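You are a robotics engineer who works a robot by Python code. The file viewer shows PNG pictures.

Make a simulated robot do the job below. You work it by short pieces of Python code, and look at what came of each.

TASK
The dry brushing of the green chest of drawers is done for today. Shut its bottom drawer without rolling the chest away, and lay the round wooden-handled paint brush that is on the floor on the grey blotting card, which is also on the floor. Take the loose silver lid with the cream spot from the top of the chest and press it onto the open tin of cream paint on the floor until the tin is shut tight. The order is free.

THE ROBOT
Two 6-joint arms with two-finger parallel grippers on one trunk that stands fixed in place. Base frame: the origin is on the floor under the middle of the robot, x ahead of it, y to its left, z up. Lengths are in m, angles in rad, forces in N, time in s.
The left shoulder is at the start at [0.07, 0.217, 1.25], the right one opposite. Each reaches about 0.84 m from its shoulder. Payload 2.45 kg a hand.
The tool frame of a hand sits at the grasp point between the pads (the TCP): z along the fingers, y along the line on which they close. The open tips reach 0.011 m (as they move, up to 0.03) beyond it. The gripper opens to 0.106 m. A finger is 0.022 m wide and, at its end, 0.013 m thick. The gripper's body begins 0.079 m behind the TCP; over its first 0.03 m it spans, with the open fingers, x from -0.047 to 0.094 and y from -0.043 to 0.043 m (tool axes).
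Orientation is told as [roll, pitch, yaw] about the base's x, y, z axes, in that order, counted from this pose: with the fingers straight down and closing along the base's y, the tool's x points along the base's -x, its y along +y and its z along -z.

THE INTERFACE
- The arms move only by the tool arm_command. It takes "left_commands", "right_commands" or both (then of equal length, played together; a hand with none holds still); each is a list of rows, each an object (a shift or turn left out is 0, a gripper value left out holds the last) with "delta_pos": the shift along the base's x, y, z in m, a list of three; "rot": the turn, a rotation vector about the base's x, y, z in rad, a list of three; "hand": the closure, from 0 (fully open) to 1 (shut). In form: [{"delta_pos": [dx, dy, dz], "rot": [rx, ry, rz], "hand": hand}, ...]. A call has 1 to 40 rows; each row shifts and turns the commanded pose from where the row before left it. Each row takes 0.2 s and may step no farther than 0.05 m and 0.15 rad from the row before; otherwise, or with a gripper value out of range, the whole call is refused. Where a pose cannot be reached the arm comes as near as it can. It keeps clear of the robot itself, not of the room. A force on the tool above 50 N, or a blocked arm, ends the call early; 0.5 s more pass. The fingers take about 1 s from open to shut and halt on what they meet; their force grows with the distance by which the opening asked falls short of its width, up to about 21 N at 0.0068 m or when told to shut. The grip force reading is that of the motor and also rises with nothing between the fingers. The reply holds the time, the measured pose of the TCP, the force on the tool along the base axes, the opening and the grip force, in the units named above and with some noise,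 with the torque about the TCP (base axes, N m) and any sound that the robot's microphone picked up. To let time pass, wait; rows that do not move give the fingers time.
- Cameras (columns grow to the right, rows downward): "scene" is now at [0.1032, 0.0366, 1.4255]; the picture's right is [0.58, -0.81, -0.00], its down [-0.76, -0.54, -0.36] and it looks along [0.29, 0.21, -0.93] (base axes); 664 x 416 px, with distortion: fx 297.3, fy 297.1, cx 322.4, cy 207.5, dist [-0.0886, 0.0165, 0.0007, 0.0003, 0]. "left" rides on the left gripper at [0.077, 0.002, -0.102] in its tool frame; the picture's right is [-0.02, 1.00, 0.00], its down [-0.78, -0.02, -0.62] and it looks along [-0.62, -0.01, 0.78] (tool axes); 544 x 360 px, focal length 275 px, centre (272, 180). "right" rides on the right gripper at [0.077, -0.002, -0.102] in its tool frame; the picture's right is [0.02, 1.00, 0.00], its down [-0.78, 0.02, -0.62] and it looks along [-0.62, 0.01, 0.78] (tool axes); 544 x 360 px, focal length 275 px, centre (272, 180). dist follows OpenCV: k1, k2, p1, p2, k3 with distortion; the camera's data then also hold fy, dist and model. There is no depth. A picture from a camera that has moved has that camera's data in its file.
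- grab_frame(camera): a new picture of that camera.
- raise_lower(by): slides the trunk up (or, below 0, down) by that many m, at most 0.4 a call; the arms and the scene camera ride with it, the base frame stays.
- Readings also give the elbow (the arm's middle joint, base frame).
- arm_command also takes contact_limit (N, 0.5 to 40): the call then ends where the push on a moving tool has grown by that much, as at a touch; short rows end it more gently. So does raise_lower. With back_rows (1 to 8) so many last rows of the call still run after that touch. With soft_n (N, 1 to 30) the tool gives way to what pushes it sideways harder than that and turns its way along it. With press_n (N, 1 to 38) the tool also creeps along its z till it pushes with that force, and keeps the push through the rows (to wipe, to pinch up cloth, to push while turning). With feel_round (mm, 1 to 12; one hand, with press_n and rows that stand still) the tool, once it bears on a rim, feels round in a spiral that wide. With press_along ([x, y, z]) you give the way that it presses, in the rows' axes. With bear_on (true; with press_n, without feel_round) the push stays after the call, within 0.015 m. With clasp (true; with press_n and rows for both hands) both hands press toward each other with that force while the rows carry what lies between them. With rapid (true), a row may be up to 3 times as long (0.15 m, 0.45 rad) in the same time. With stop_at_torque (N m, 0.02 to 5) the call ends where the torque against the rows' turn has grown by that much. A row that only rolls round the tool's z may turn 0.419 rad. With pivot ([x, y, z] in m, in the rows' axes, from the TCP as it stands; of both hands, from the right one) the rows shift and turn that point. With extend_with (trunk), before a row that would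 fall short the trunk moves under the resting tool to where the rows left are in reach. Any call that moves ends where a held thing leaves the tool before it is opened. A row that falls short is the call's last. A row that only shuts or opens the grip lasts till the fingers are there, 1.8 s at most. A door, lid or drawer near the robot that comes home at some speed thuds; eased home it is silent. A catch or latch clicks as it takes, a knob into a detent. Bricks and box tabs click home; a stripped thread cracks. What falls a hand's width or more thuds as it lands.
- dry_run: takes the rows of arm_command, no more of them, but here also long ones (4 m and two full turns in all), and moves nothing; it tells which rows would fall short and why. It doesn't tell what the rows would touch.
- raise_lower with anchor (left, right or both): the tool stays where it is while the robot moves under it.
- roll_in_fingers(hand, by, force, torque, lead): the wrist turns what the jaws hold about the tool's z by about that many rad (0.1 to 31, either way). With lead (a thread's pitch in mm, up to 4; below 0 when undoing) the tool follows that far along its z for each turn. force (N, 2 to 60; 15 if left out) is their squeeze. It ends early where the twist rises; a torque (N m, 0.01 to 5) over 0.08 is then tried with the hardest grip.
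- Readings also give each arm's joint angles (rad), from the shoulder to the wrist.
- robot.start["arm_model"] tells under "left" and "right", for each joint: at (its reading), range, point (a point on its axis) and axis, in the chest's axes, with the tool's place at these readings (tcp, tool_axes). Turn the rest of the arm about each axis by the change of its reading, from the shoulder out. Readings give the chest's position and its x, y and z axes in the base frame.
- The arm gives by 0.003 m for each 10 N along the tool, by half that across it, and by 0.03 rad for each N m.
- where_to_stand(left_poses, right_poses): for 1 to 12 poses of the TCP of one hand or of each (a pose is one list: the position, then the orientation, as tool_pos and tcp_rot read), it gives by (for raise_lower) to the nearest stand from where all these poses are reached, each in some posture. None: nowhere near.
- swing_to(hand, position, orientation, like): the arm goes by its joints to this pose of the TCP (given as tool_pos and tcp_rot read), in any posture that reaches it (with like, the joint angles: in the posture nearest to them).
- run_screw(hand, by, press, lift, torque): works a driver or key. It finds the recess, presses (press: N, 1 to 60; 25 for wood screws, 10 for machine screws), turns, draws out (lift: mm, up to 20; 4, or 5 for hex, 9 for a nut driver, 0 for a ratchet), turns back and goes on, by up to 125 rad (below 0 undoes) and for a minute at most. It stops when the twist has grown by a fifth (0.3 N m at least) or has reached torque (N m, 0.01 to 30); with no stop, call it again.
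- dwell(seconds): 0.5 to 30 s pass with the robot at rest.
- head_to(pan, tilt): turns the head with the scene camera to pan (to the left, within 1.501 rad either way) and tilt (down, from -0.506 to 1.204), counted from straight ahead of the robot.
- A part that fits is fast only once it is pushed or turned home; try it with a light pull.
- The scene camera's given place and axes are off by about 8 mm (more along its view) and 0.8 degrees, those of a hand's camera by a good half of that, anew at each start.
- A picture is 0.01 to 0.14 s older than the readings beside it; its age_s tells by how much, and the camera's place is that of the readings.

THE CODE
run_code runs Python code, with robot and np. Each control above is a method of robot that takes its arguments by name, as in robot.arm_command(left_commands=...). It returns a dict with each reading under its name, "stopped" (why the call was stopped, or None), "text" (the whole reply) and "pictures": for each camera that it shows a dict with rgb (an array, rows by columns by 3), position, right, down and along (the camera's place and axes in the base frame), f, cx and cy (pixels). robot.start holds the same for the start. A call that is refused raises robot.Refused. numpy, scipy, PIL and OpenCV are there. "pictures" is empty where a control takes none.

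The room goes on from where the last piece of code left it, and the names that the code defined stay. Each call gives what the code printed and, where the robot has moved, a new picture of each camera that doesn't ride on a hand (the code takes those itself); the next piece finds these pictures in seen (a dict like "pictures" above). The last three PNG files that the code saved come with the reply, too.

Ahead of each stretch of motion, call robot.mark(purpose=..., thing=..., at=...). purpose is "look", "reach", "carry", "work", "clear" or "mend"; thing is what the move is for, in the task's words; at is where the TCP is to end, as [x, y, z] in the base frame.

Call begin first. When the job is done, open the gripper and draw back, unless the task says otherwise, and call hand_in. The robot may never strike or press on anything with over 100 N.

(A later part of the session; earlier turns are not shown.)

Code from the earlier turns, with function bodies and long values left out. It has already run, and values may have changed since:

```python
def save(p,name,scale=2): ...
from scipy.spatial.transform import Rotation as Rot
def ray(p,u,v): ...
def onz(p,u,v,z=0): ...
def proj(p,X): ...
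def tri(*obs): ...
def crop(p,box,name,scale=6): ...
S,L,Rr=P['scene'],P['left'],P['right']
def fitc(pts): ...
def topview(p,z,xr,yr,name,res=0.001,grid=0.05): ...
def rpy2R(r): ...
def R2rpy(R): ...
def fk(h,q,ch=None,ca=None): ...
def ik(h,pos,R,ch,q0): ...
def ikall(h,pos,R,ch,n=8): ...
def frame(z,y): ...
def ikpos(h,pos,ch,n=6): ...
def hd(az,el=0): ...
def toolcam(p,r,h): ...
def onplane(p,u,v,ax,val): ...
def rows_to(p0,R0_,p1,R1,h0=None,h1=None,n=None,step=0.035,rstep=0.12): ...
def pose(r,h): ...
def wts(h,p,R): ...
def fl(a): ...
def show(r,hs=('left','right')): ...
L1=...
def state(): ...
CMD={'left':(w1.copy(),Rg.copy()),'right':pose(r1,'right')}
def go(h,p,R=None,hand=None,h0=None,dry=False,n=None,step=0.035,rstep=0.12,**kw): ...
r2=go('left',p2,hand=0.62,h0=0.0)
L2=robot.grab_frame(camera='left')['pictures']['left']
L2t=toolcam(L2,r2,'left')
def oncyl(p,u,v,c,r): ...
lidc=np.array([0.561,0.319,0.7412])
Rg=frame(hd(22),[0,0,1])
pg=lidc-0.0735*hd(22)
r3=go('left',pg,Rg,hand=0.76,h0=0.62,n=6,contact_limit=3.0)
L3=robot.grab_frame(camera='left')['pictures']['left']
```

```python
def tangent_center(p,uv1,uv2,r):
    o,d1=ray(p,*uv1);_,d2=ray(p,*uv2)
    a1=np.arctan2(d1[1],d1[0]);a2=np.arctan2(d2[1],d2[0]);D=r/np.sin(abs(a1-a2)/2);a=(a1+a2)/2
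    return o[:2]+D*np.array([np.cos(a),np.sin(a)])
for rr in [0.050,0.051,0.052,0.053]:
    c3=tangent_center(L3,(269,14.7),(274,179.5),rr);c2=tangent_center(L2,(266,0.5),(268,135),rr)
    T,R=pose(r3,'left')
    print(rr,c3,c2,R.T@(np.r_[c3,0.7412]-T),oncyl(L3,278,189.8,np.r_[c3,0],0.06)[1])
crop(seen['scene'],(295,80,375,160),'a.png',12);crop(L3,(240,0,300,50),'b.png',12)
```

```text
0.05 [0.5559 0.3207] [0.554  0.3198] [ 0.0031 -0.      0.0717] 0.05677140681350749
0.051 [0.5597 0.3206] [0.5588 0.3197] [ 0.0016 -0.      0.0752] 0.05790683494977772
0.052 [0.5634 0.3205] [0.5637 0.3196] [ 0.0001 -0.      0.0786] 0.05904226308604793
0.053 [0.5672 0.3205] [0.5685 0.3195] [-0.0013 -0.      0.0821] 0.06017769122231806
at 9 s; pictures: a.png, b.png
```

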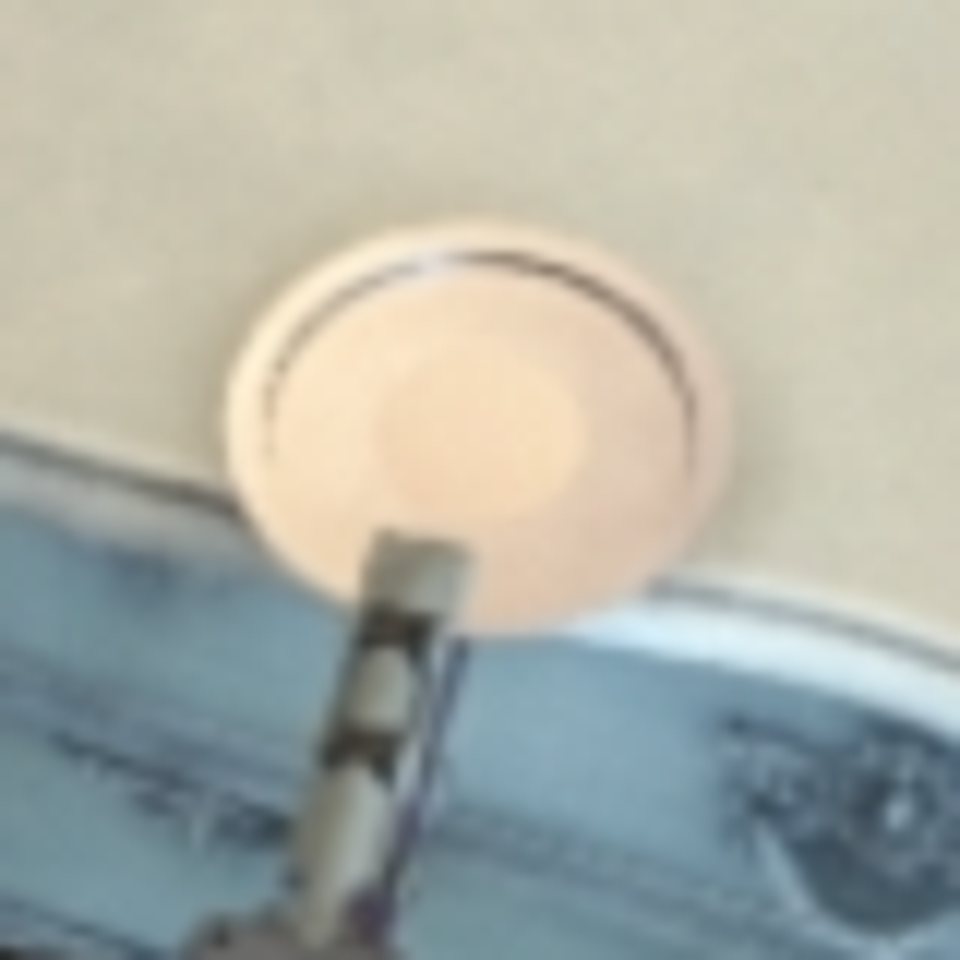

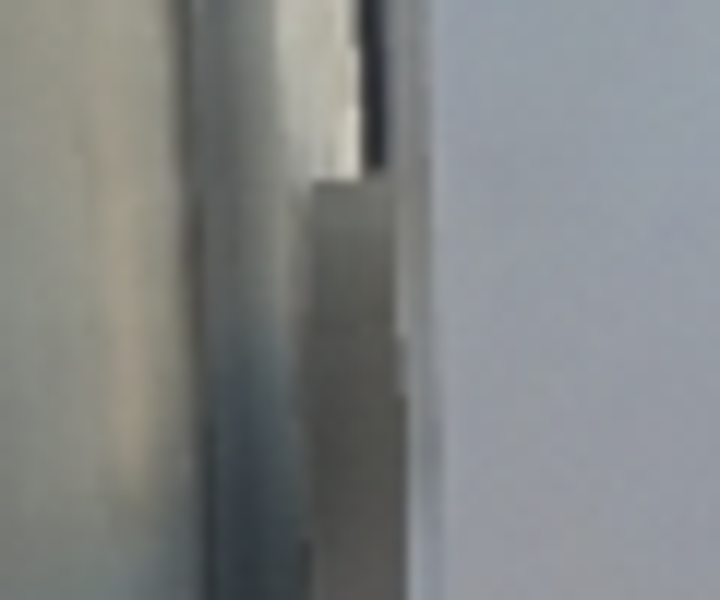

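```python
r=robot.arm_command(left_commands=[{'hand':1.0}]);show(r,('left',))
La=robot.grab_frame(camera='left')['pictures']['left'];crop(La,(200,0,350,220),'a.png',5)
if 0.002<r['left_grip_width']<0.009:
    robot.mark(purpose='carry',thing='silver lid',at=[0.47,0.06,0.85])
    r4=go('left',CMD['left'][0]+np.array([-0.004,-0.002,0.02]),n=3)
    L4=robot.grab_frame(camera='left')['pictures']['left'];crop(L4,(200,0,350,220),'b.png',5)
```

```text
t 10.1 stopped None
left [0.4913, 0.2907, 0.7407] [1.57, -0.001, -1.189] F [0.3, 0.4, 0.2] T [0.01, 0.03, 0.03] w 0.0065 20.8 q [-0.194, -0.014, 0.0, 1.152, 0.602, 0.714, -2.063]
left_mean force [-0.37, -0.1, 0.22]
right_mean force [0.1, 0.24, 0.2]
t 11.3 stopped None
left [0.4882, 0.2887, 0.7606] [1.568, -0.001, -1.189] F [0.4, 0.4, -1.2] T [-0.02, 0.01, -0.01] w 0.0065 20.1 q [-0.255, -0.023, 0.0, 1.283, 0.646, 0.658, -2.129]
at 11 s; pictures: scene, a.png, b.png
```

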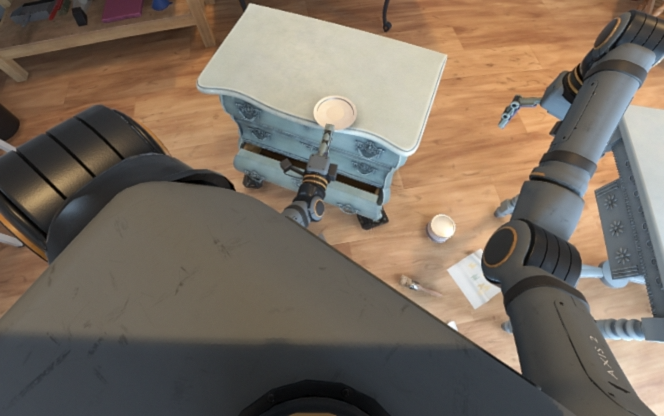

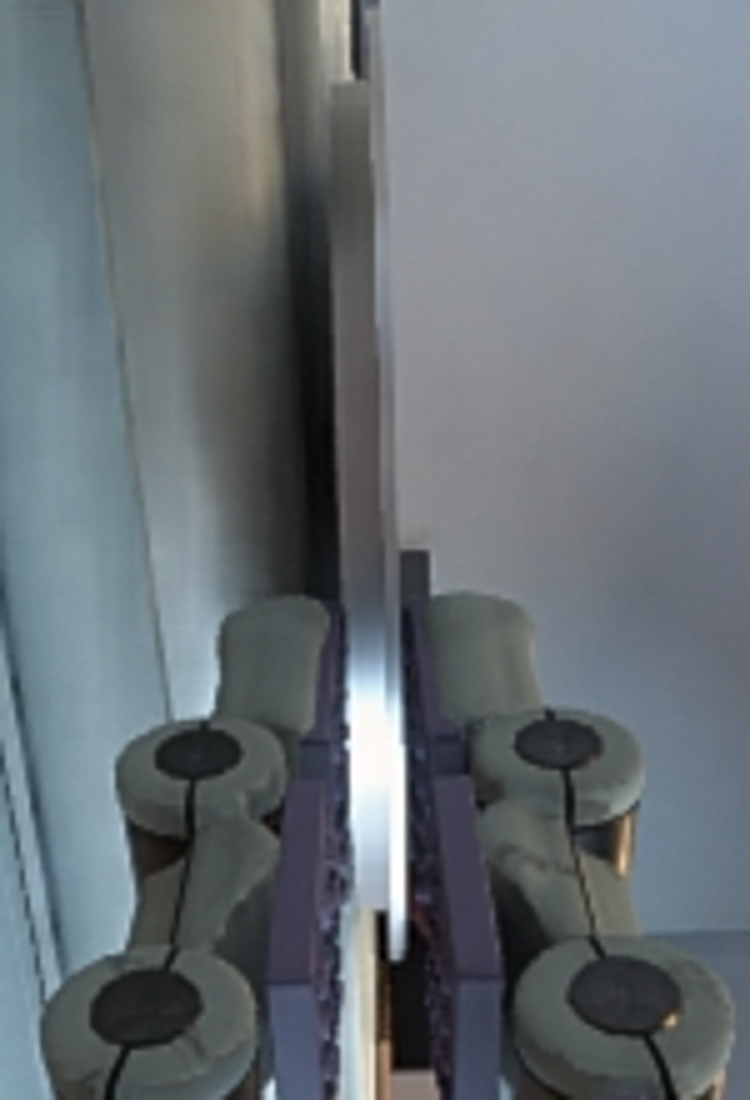

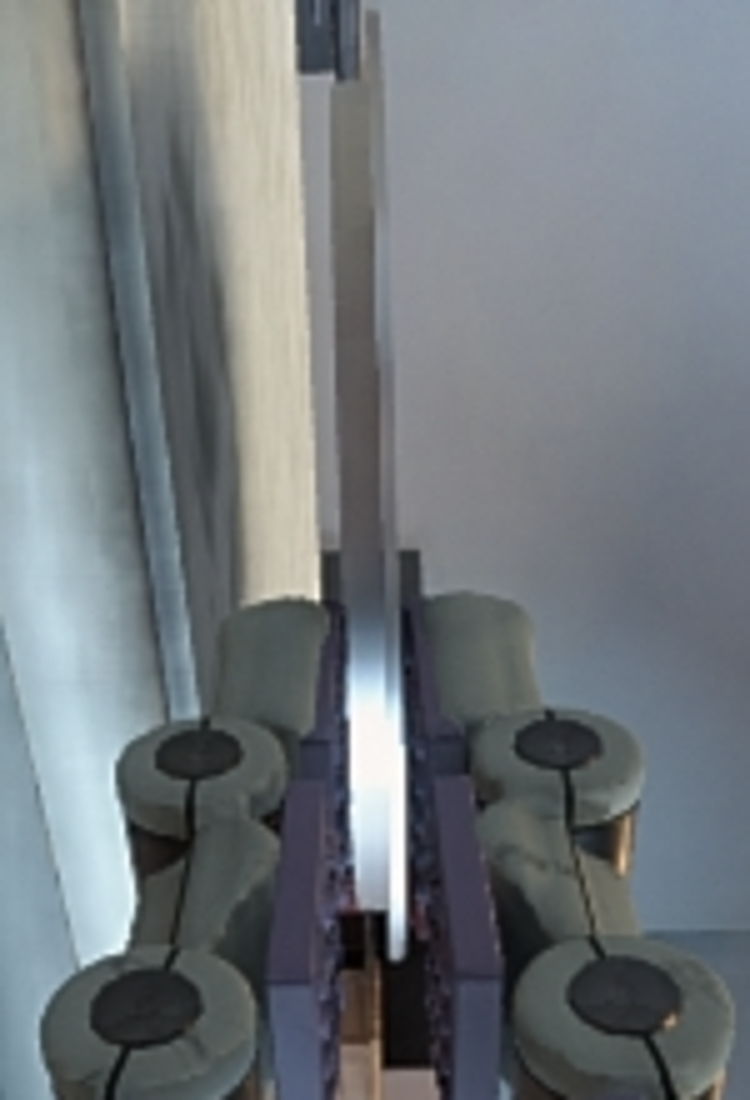

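```python
T,R=pose(r4,'left')
c=tangent_center(L4,(274,1.7),(279,191.7),0.059);c_=tangent_center(L4,(269,15.7),(274,181.5),0.052)
print(R.T@(np.r_[c,T[2]]-T),R.T@(np.r_[c_,T[2]]-T))
HC=np.array([0.56,0.02,0.86])
RLh=frame(hd(-35),[0,0,1]);RRh=frame(hd(50),[0,0,1])
pLh=HC-0.077*hd(-35);pRpre=HC-0.125*hd(50)
def ease(n): 
    s=np.linspace(0,1,n+1);return 0.5*s+0.5*(3*s**2-2*s**3)
def curve(p0,Ra,p1,Rb,n,ctrl=None,h0=None,h1=None):
    p0=np.array(p0,float);p1=np.array(p1,float);ctrl=(p0+p1)/2 if ctrl is None else np.array(ctrl,float)
    rv=Rot.from_matrix(Rb@Ra.T).as_rotvec();s=ease(n)
    P_=[(1-t)**2*p0+2*t*(1-t)*ctrl+t*t*p1 for t in s];rows=[]
    for i in range(n):
        d={'delta_pos':fl(P_[i+1]-P_[i]),'rot':fl(rv*(s[i+1]-s[i]))}
        if h1 is not None: d['hand']=float(h1 if h0 is None else h0+(h1-h0)*(i+1)/n)
        rows.append(d)
    return rows
def simrows(h,rows,q,ch,p0=None,Ra=None,every=3):
    p,R=(CMD[h][0].copy(),CMD[h][1].copy()) if p0 is None else (np.array(p0,float),Ra)
    for i,d in enumerate(rows):
        p=p+d.get('delta_pos',[0,0,0]);R=Rot.from_rotvec(d.get('rot',[0,0,0])).as_matrix()@R
        q,e=ik(h,p,R,ch,q)
        if i%every==0 or i==len(rows)-1:
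            pts=fk(h,q,ch)[2];print(i,p.round(3),q.round(2),round(e,4),'el',pts[3].round(3),'wr',pts[5].round(3))
    return q
rl=curve(*CMD['left'],pLh,RLh,18,ctrl=[0.485,0.26,0.86])
rr=curve(*CMD['right'],pRpre,RRh,18,ctrl=[0.52,-0.15,0.89],h0=0,h1=0.76)
simrows('left',rl,r4['left_joint angles'],r4['chest position']);simrows('right',rr,r4['right_joint angles'],r4['chest position'])
ex=rows_to(pRpre,RRh,HC-0.076*hd(50),RRh,n=3)
print(robot.dry_run(left_commands=rl+[{}]*3,right_commands=rr+ex)['text'])
```

```text
[0.0008 0.0002 0.0764] [0.0011 0.0002 0.076 ]
0 [0.486 0.287 0.768] [-0.27 -0.01  0.    1.31  0.62  0.63 -2.1 ] 0.0 el [0.019 0.214 0.956] wr [0.283 0.213 0.768]
3 [0.486 0.274 0.793] [-0.34  0.03  0.    1.46  0.48  0.49 -1.96] 0.0 el [-0.003  0.227  0.961] wr [0.274 0.229 0.793]
6 [0.487 0.246 0.82 ] [-0.4   0.08  0.    1.59  0.14  0.38 -1.63] 0.0 el [-0.019  0.239  0.966] wr [0.27  0.241 0.82 ]
9 [0.489 0.202 0.842] [-0.41  0.08  0.    1.68 -0.45  0.35 -1.07] 0.0 el [-0.023  0.242  0.967] wr [0.276 0.242 0.842]
12 [0.492 0.146 0.855] [-0.38  0.04  0.    1.7  -0.97  0.45 -0.61] 0.0 el [-0.014  0.227  0.964] wr [0.291 0.227 0.855]
15 [0.495 0.092 0.859] [-0.33 -0.05  0.    1.68 -1.26  0.58 -0.42] 0.0 el [0.001 0.203 0.96 ] wr [0.309 0.203 0.86 ]
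17 [0.497 0.064 0.86 ] [-0.3  -0.09  0.    1.65 -1.36  0.65 -0.37] 0.0 el [0.011 0.189 0.959] wr [0.319 0.189 0.86 ]
0 [ 0.6   -0.116  0.963] [ 0.78 -0.21  0.    1.24 -0.12 -2.    0.11] 0.0 el [ 0.295 -0.154  1.065] wr [ 0.596 -0.127  1.179]
3 [ 0.577 -0.123  0.942] [ 0.59 -0.11  0.    1.49  0.17 -1.95  0.22] 0.0 el [ 0.258 -0.184  1.021] wr [ 0.554 -0.178  1.151]
6 [ 0.549 -0.126  0.918] [ 0.34  0.05  0.    1.7   0.58 -1.73  0.38] 0.0 el [ 0.197 -0.233  0.981] wr [ 0.498 -0.232  1.099]
9 [ 0.523 -0.119  0.895] [ 0.08  0.2   0.    1.79  0.96 -1.35  0.41] 0.0 el [ 0.122 -0.276  0.963] wr [ 0.439 -0.268  1.029]
12 [ 0.501 -0.104  0.877] [-0.12  0.22  0.    1.76  1.31 -1.02  0.21] 0.0 el [ 0.064 -0.281  0.959] wr [ 0.388 -0.274  0.952]
15 [ 0.486 -0.086  0.865] [-0.21  0.13  0.    1.66  1.66 -0.89 -0.1 ] 0.0 el [ 0.037 -0.256  0.956] wr [ 0.353 -0.256  0.888]
17 [ 0.48  -0.076  0.86 ] [-0.23  0.08  0.    1.59  1.82 -0.89 -0.27] 0.0 el [ 0.031 -0.24   0.955] wr [ 0.34  -0.242  0.86 ]
every row is in reach
at 11 s; pictures: scene
```

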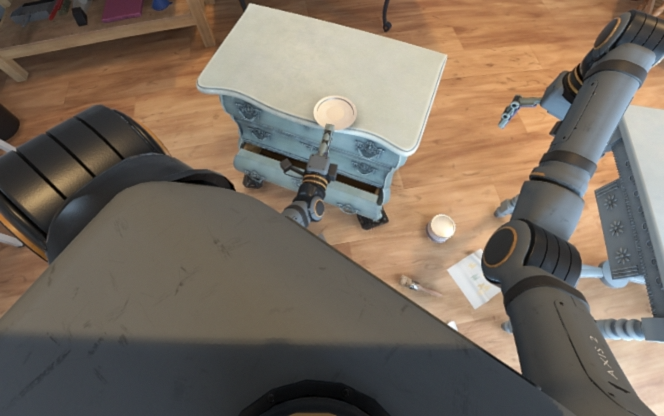

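```python
def run(left=None,right=None,**kw):
    a={}
    if left is not None:a['left_commands']=left
    if right is not None:a['right_commands']=right
    r=robot.arm_command(**a,**kw)
    for h,rows in (('left',left),('right',right)):
        if rows is None: continue
        if r['stopped'] is None and not any(k in kw for k in ('press_n','soft_n','pivot')):
            p,R=CMD[h]
            for d in rows: p=p+np.array(d.get('delta_pos',[0,0,0]));R=Rot.from_rotvec(d.get('rot',[0,0,0])).as_matrix()@R
            if np.linalg.norm(p-np.array(r[h+'_tool_pos']))>0.006: print('!! off by',p-np.array(r[h+'_tool_pos']))
            CMD[h]=(p,R)
        else: CMD[h]=pose(r,h)
    show(r,[h for h,x in (('left',left),('right',right)) if x is not None])
    extra={k:v for k,v in r.items() if k not in robot.start and 'mean' not in k}
    if extra: print(extra)
    return r
def pic(c): return robot.grab_frame(camera=c)['pictures'][c]
robot.mark(purpose='carry',thing='silver lid',at=fl(pLh))
r5=run(rl,rr)
L5=pic('left');R5=pic('right');save(L5,'left.png');save(R5,'right.png')
```

```text
t 16.2 stopped None
left [0.4999, 0.0647, 0.8604] [1.571, -0.002, -2.18] F [-0.3, 0.3, 0.3] T [0.01, 0.04, 0.02] w 0.0065 20.9 q [-0.298, -0.093, 0.0, 1.66, -1.379, 0.648, -0.351]
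right [0.4795, -0.0776, 0.8604] [1.571, -0.001, -0.701] F [0.2, -0.1, -0.7] T [0.01, 0.05, -0.01] w 0.0257 0.2 q [-0.243, 0.082, 0.0, 1.613, 1.824, -0.883, -0.264]
{"left joints allow a turn about the tool's z of": [2.618, -3.316], "right joints allow a turn about the tool's z of": [3.142, -2.618]}
at 16 s; pictures: scene, left.png, right.png
```

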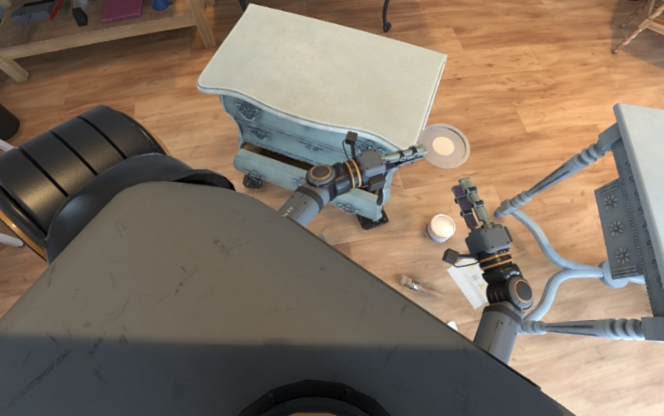

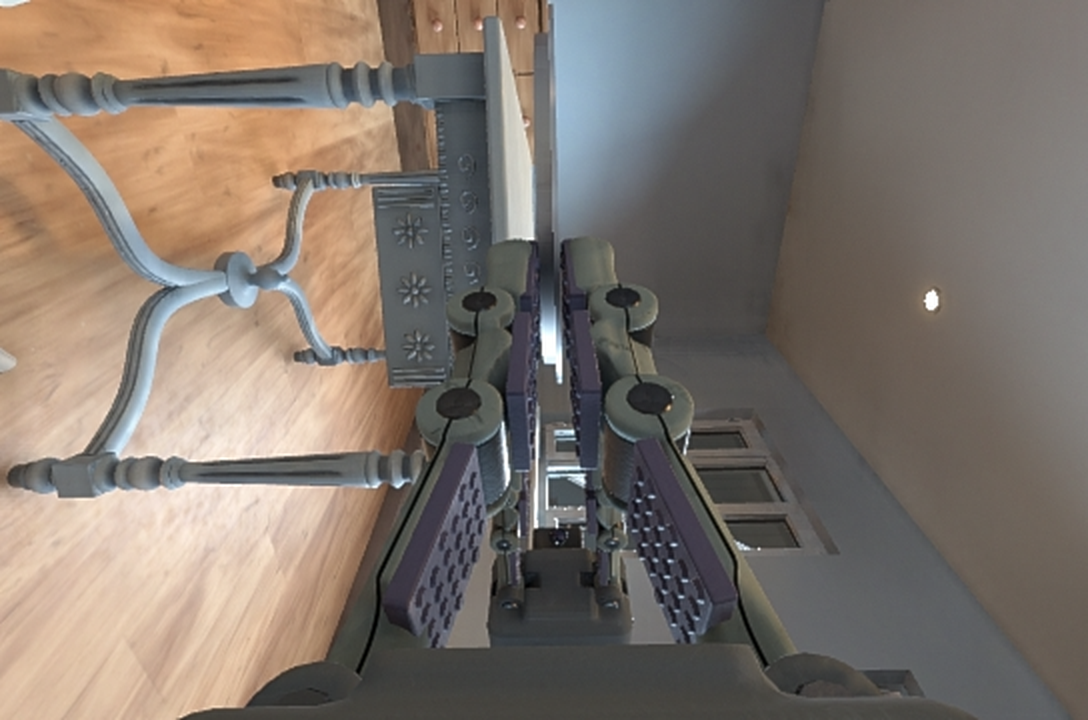

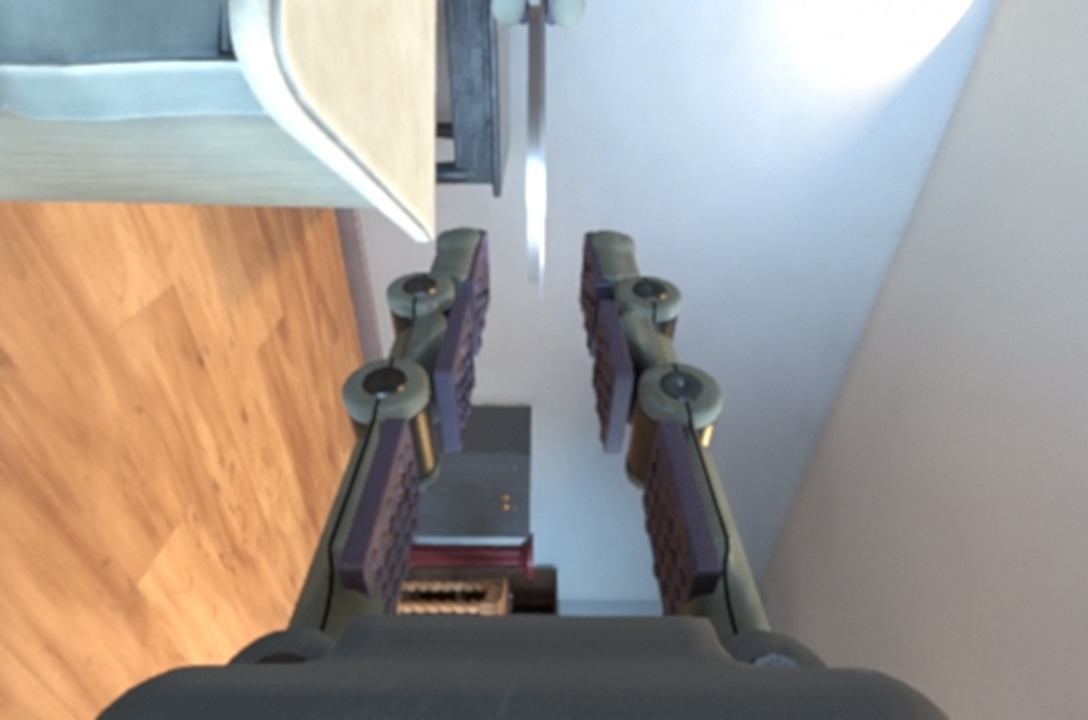

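```python
S5=seen['scene']
for h in CMD: CMD[h]=(pose(r5,h)[0],CMD[h][1])
T,R=pose(r5,'left');HC=T+R@np.array([0.0,0,0.0765]);print(HC)
pRg=HC-0.0755*hd(50);pRg[2]=CMD['right'][0][2]
robot.mark(purpose='reach',thing='silver lid',at=fl(pRg))
r6=run(right=curve(*CMD['right'],pRg,RRh,5))
R6=pic('right');L6=pic('left');S6=pic('scene');crop(R6,(190,0,340,220),'a.png',5);crop(S6,(400,105,500,215),'b.png',9);crop(L6,(200,0,350,280),'c.png',4)
```

```text
[0.5626 0.0209 0.8604]
t 18.2 stopped None
right [0.5135, -0.036, 0.8605] [1.571, 0.001, -0.701] F [-0.1, -0.3, 0.4] T [0.03, 0.01, -0.04] w 0.0257 0.1 q [-0.127, -0.044, 0.0, 1.506, 1.691, -0.881, -0.253]
{"right joints allow a turn about the tool's z of": [3.142, -2.618]}
at 18 s; pictures: scene, a.png, b.png, c.png
```

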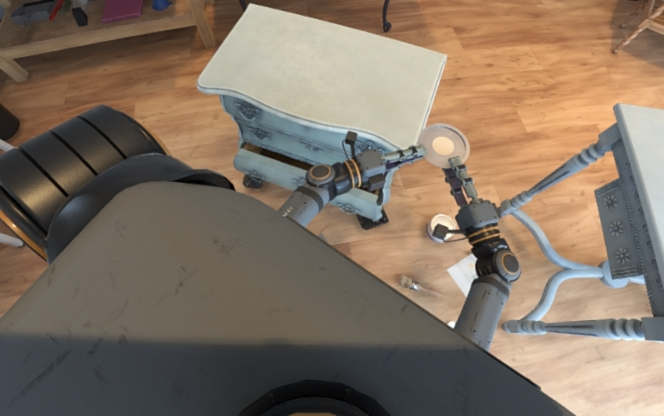

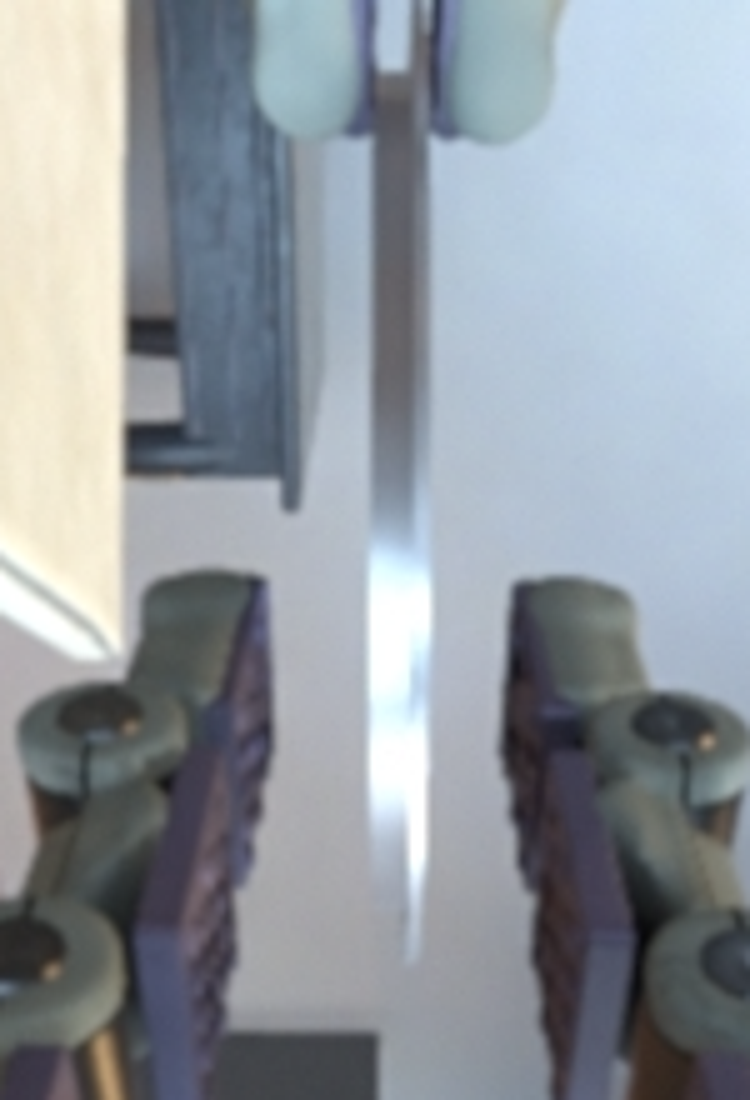

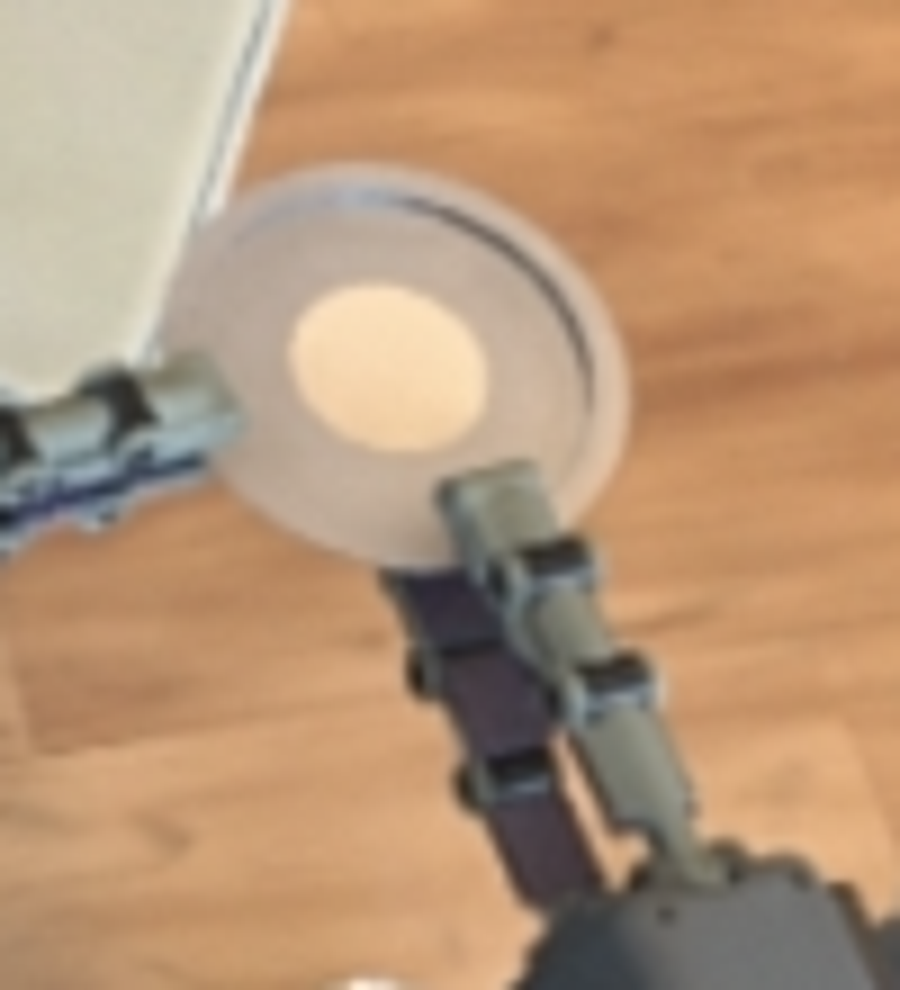

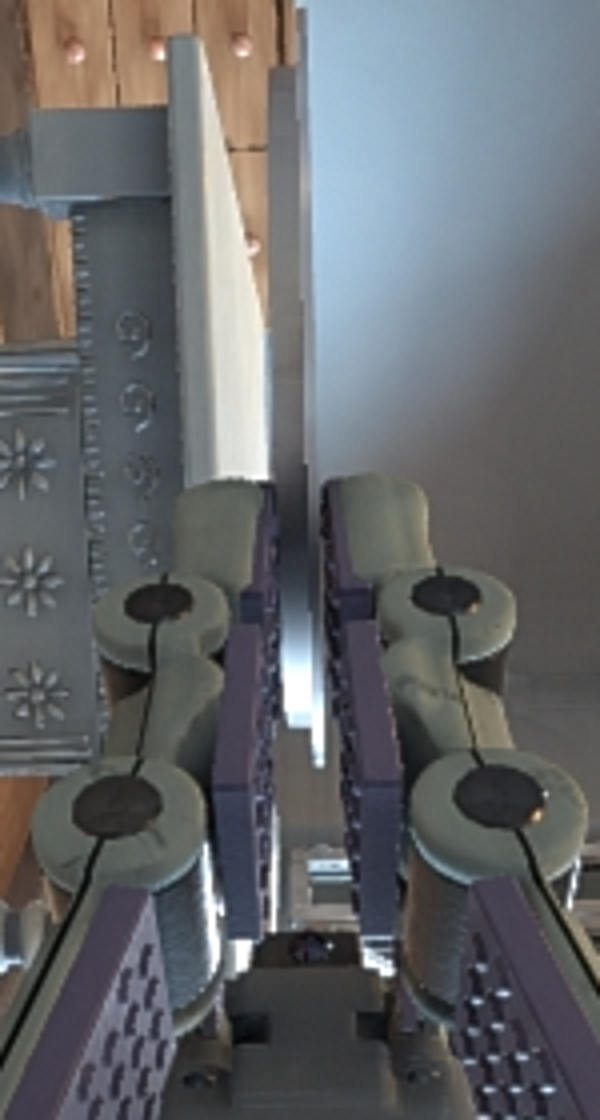

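```python
r7=run(right=[{'delta_pos':[0,0,0.001],'hand':0.85},{'hand':1.0}]);show(r7,('left',))
if 0.005<r7['right_grip_width']<0.008 and r7['right_grip_force']>15:
    robot.mark(purpose='clear',thing='silver lid',at=fl(CMD['left'][0]-0.04*hd(-35)))
    r8=run(left=[{'hand':0.78}]);show(r8,('right',))
R8=pic('right');crop(R8,(190,0,340,220),'a.png',5)
crop(S5,(215,80,425,240),'b.png',6)
crop(L,(130,0,440,110),'c.png',4)
```

```text
t 19.1 stopped None
right [0.5139, -0.036, 0.8613] [1.57, 0.001, -0.703] F [0.1, -1.2, -0.6] T [-0.02, -0.02, -0.05] w 0.0062 20.8 q [-0.131, -0.042, 0.0, 1.513, 1.689, -0.881, -0.246]
{"right joints allow a turn about the tool's z of": [3.142, -2.618]}
t 19.1 stopped None
left [0.4998, 0.0659, 0.8611] [1.567, 0.001, -2.182] F [-1.4, 1.2, -1.3] T [0.02, 0.02, -0.02] w 0.0065 20.6 q [-0.298, -0.089, 0.0, 1.662, -1.379, 0.648, -0.347]
t 19.9 stopped None
left [0.4999, 0.0654, 0.8613] [1.567, 0.001, -2.182] F [-0.4, 0.2, 1.1] T [0.0, 0.02, 0.01] w 0.0226 0.1 q [-0.298, -0.091, 0.0, 1.662, -1.382, 0.648, -0.344]
left_mean force [0.06, 0.18, -0.39]
right_mean force [0.26, -0.18, -0.03]
{"left joints allow a turn about the tool's z of": [2.618, -3.316]}
t 19.9 stopped None
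right [0.5136, -0.0357, 0.8612] [1.57, 0.001, -0.701] F [0.8, 0.6, -0.5] T [0.0, 0.0, -0.01] w 0.0062 20.5 q [-0.131, -0.042, 0.0, 1.513, 1.688, -0.881, -0.246]
left_mean force [0.06, 0.18, -0.39]
right_mean force [0.26, -0.18, -0.03]
at 20 s; pictures: scene, a.png, b.png, c.png
```

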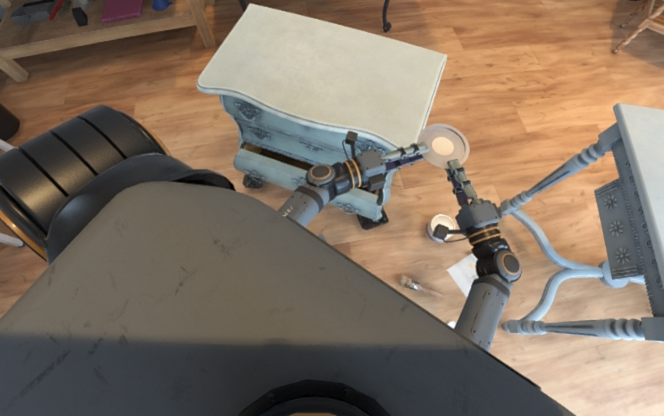

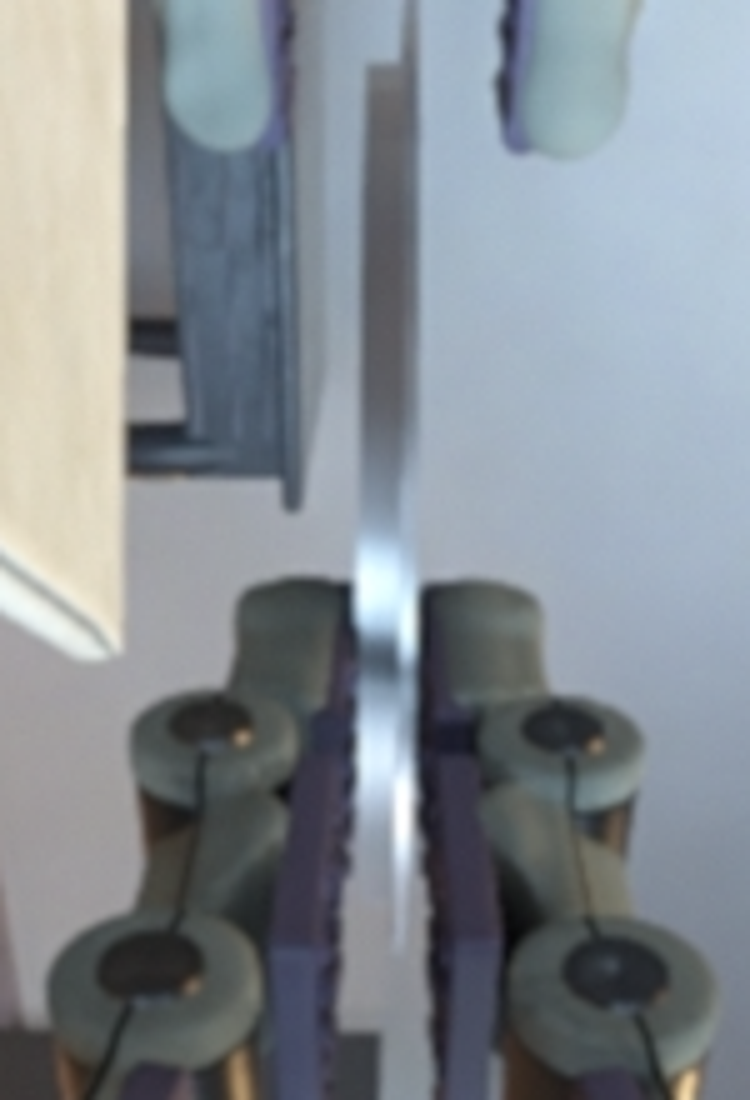

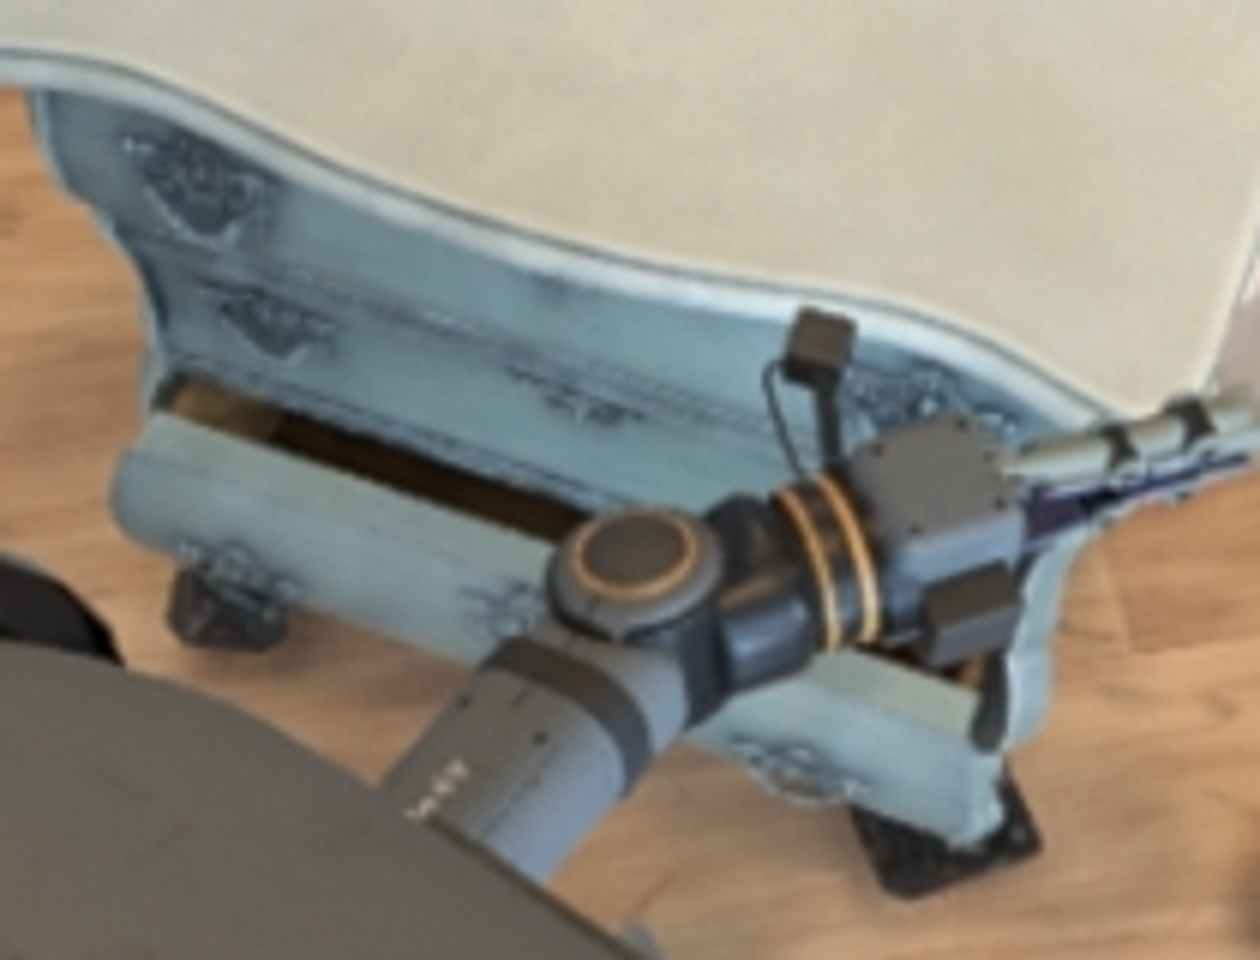

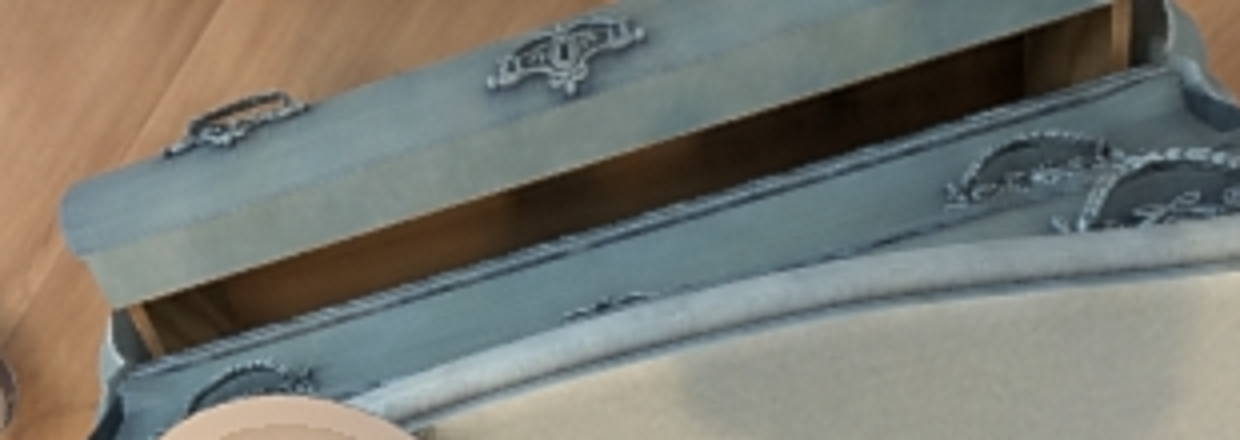

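```python
print('spot',proj(S6,[0.5626,0.0209,0.859]),(400+388/9-.5,105+368/9-.5))
print('escutcheon',tri((S,302.3,183),(L,269.5,12)))
print('right handle',tri((S,347.5,207.5),(L,190,29)))
print('front top right',tri((S,377,203),(L,150,63)))
print('back top right',tri((S,378,195.5),(L,157.5,76.5)))
for uv in [(150,63),(250,31),(340,1),(157.5,76.5),(405,0),(161,93),(420,15.5)]: print(uv,onz(L,*uv,0.36))
for uv in [(147,46),(215,24),(275,2)]: print('bulge',uv,onz(L,*uv,0.26))
ch=r8['chest position']
pLd=np.array([0.375,0.295,0.71]);RLd=frame(hd(14,20),[0,0,1])
p0=CMD['left'][0];pa=p0-0.035*hd(-35)
rl=rows_to(p0,RLh,pa,RLh,n=3)+curve(pa,RLh,pLd,RLd,15,ctrl=[0.39,0.16,0.84],h0=0.78,h1=1.0)
RRt=frame(hd(20),[0,0,1]);pRt=np.array([0.665,-0.235,0.90])
rr=[{}]*3+curve(*CMD['right'],pRt,RRt,15)
simrows('left',rl,r8['left_joint angles'],ch);simrows('right',rr,r8['right_joint angles'],ch)
print(robot.dry_run(left_commands=rl+rows_to(pLd,RLd,pLd+0.2*hd(14)-[0,0,0.02],RLd,n=6),right_commands=rr+[{}]*6)['text'])
```

```text
spot [[445.6335 146.3557]] (442.6111111111111, 145.38888888888889)
escutcheon (array([0.4652, 0.3946, 0.382 ]), [0.003, 0.003])
right handle (array([0.505 , 0.2047, 0.3157]), [0.0041, 0.0041])
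front top right (array([0.5634, 0.1136, 0.376 ]), [0.004, 0.004])
back top right (array([0.5911, 0.1257, 0.382 ]), [0.0024, 0.0024])
(150, 63) [0.5637 0.1085 0.36  ]
(250, 31) [0.5008 0.3516 0.36  ]
(340, 1) [0.4486 0.5444 0.36  ]
(157.5, 76.5) [0.5955 0.1176 0.36  ]
(405, 0) [0.4497 0.6801 0.36  ]
(161, 93) [0.6368 0.1149 0.36  ]
(420, 15.5) [0.4786 0.7202 0.36  ]
bulge (147, 46) [0.5476 0.0701 0.26  ]
bulge (215, 24) [0.5005 0.2568 0.26  ]
bulge (275, 2) [0.457  0.4085 0.26  ]
0 [0.49  0.071 0.86 ] [-0.31 -0.06  0.    1.67 -1.34  0.65 -0.36] 0.0 el [0.004 0.196 0.959] wr [0.313 0.196 0.86 ]
3 [0.465 0.091 0.859] [-0.41 -0.02  0.    1.74 -1.27  0.62 -0.39] 0.0 el [-0.024  0.209  0.965] wr [0.283 0.209 0.861]
6 [0.439 0.121 0.846] [-0.54 -0.02  0.    1.83 -1.18  0.47 -0.46] 0.0 el [-0.06   0.209  0.98 ] wr [0.241 0.21  0.862]
9 [0.411 0.166 0.819] [-0.65 -0.    0.    1.86 -0.86  0.3  -0.74] 0.0 el [-0.089  0.214  0.995] wr [0.202 0.214 0.853]
12 [0.39  0.22  0.777] [-0.68  0.03  0.    1.79 -0.01  0.21 -1.5 ] 0.0 el [-0.096  0.225  1.   ] wr [0.179 0.224 0.83 ]
15 [0.378 0.271 0.733] [-0.64  0.08  0.    1.66  0.7   0.28 -2.12] 0.0 el [-0.085  0.237  0.994] wr [0.175 0.237 0.801]
17 [0.375 0.295 0.71 ] [-0.6   0.09  0.    1.58  0.89  0.32 -2.25] 0.0 el [-0.074  0.243  0.988] wr [0.177 0.246 0.784]
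0 [ 0.514 -0.037  0.861] [-0.11 -0.04  0.    1.49  1.69 -0.88 -0.25] 0.0 el [ 0.064 -0.206  0.951] wr [ 0.375 -0.203  0.861]
3 [ 0.52  -0.045  0.863] [-0.11 -0.03  0.    1.49  1.7  -0.86 -0.24] 0.0 el [ 0.066 -0.21   0.951] wr [ 0.377 -0.208  0.863]
6 [ 0.547 -0.081  0.87 ] [-0.07  0.03  0.    1.48  1.77 -0.77 -0.23] 0.0 el [ 0.076 -0.228  0.951] wr [ 0.39 -0.23  0.87]
9 [ 0.583 -0.128  0.879] [-0.01  0.1   0.    1.44  1.86 -0.66 -0.23] 0.0 el [ 0.093 -0.249  0.954] wr [ 0.408 -0.256  0.879]
12 [ 0.62  -0.176  0.889] [ 0.06  0.16  0.    1.38  1.95 -0.55 -0.25] 0.0 el [ 0.115 -0.267  0.959] wr [ 0.43  -0.281  0.888]
15 [ 0.651 -0.217  0.896] [ 0.13  0.2   0.    1.31  2.03 -0.46 -0.28] 0.0 el [ 0.136 -0.278  0.965] wr [ 0.451 -0.301  0.896]
17 [ 0.665 -0.235  0.9  ] [ 0.17  0.22  0.    1.27  2.06 -0.43 -0.3 ] 0.0 el [ 0.146 -0.283  0.969] wr [ 0.461 -0.309  0.9  ]
every row is in reach
at 20 s; pictures: scene
```

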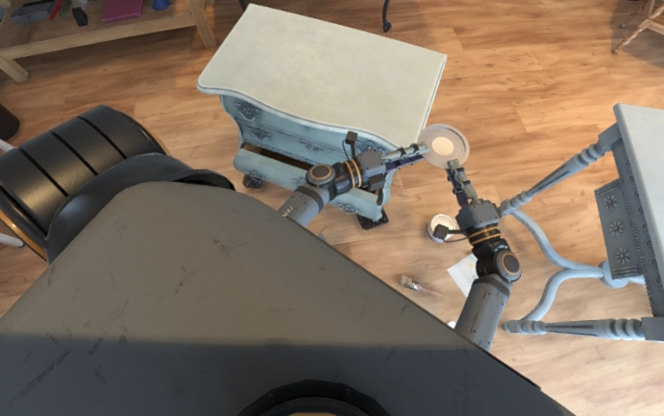

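```python
print('table',onz(S5,617,103,0.76),onz(S5,660,310,0.76),tri((S5,617,103),(L5,249,9)))
robot.mark(purpose='reach',thing='bottom drawer',at=[0.44,0.32,0.30])
r9=run(rl,rr)
L9=pic('left');S9=pic('scene');R9=pic('right')
if r9['stopped'] is None and r9['right_grip_width']>0.005:
    r10=robot.raise_lower(by=-0.4);show(r10);print(r10['chest position'],r10['trunk travel left (down, up)'])
    for h in CMD: CMD[h]=(pose(r10,h)[0],CMD[h][1])
    L10=pic('left');R10=pic('right');S10=pic('scene');save(L10,'left.png');save(R10,'right.png');save(S10,'scene.png')
```

```text
table [ 1.1221 -0.3568  0.76  ] [ 0.5577 -0.6039  0.76  ] (array([ 1.0496, -0.3315,  0.8044]), [0.0031, 0.0031])
t 24.1 stopped None
left [0.3735, 0.293, 0.7109] [1.225, -0.003, -1.327] F [-0.3, -0.5, -0.9] T [0.05, -0.02, 0.01] w 0.0 17.8 q [-0.613, 0.087, 0.0, 1.588, 0.867, 0.33, -2.238]
right [0.6643, -0.2353, 0.9007] [1.568, 0.005, -1.222] F [0.1, 0.2, -0.4] T [-0.02, 0.03, 0.03] w 0.0062 20.8 q [0.15, 0.227, 0.0, 1.297, 2.056, -0.426, -0.283]
{"left joints allow a turn about the tool's z of": [0.698, -5.236], "right joints allow a turn about the tool's z of": [3.316, -2.618]}
t 29.6 stopped None
left [0.3731, 0.2938, 0.3126] [1.225, -0.002, -1.326] F [0.2, -0.7, 0.0] T [0.0, 0.01, -0.01] w 0.0 17.5 q [-0.613, 0.086, 0.0, 1.593, 0.878, 0.328, -2.248]
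right [0.6637, -0.2345, 0.5001] [1.568, 0.004, -1.222] F [-0.2, 0.7, -0.6] T [0.0, 0.0, 0.0] w 0.0062 20.5 q [0.152, 0.225, 0.0, 1.299, 2.053, -0.426, -0.278]
[0.0009, 0.0005, 0.8488] [-0.323, 0.617]
at 30 s; pictures: scene, left.png, right.png, scene.png
```

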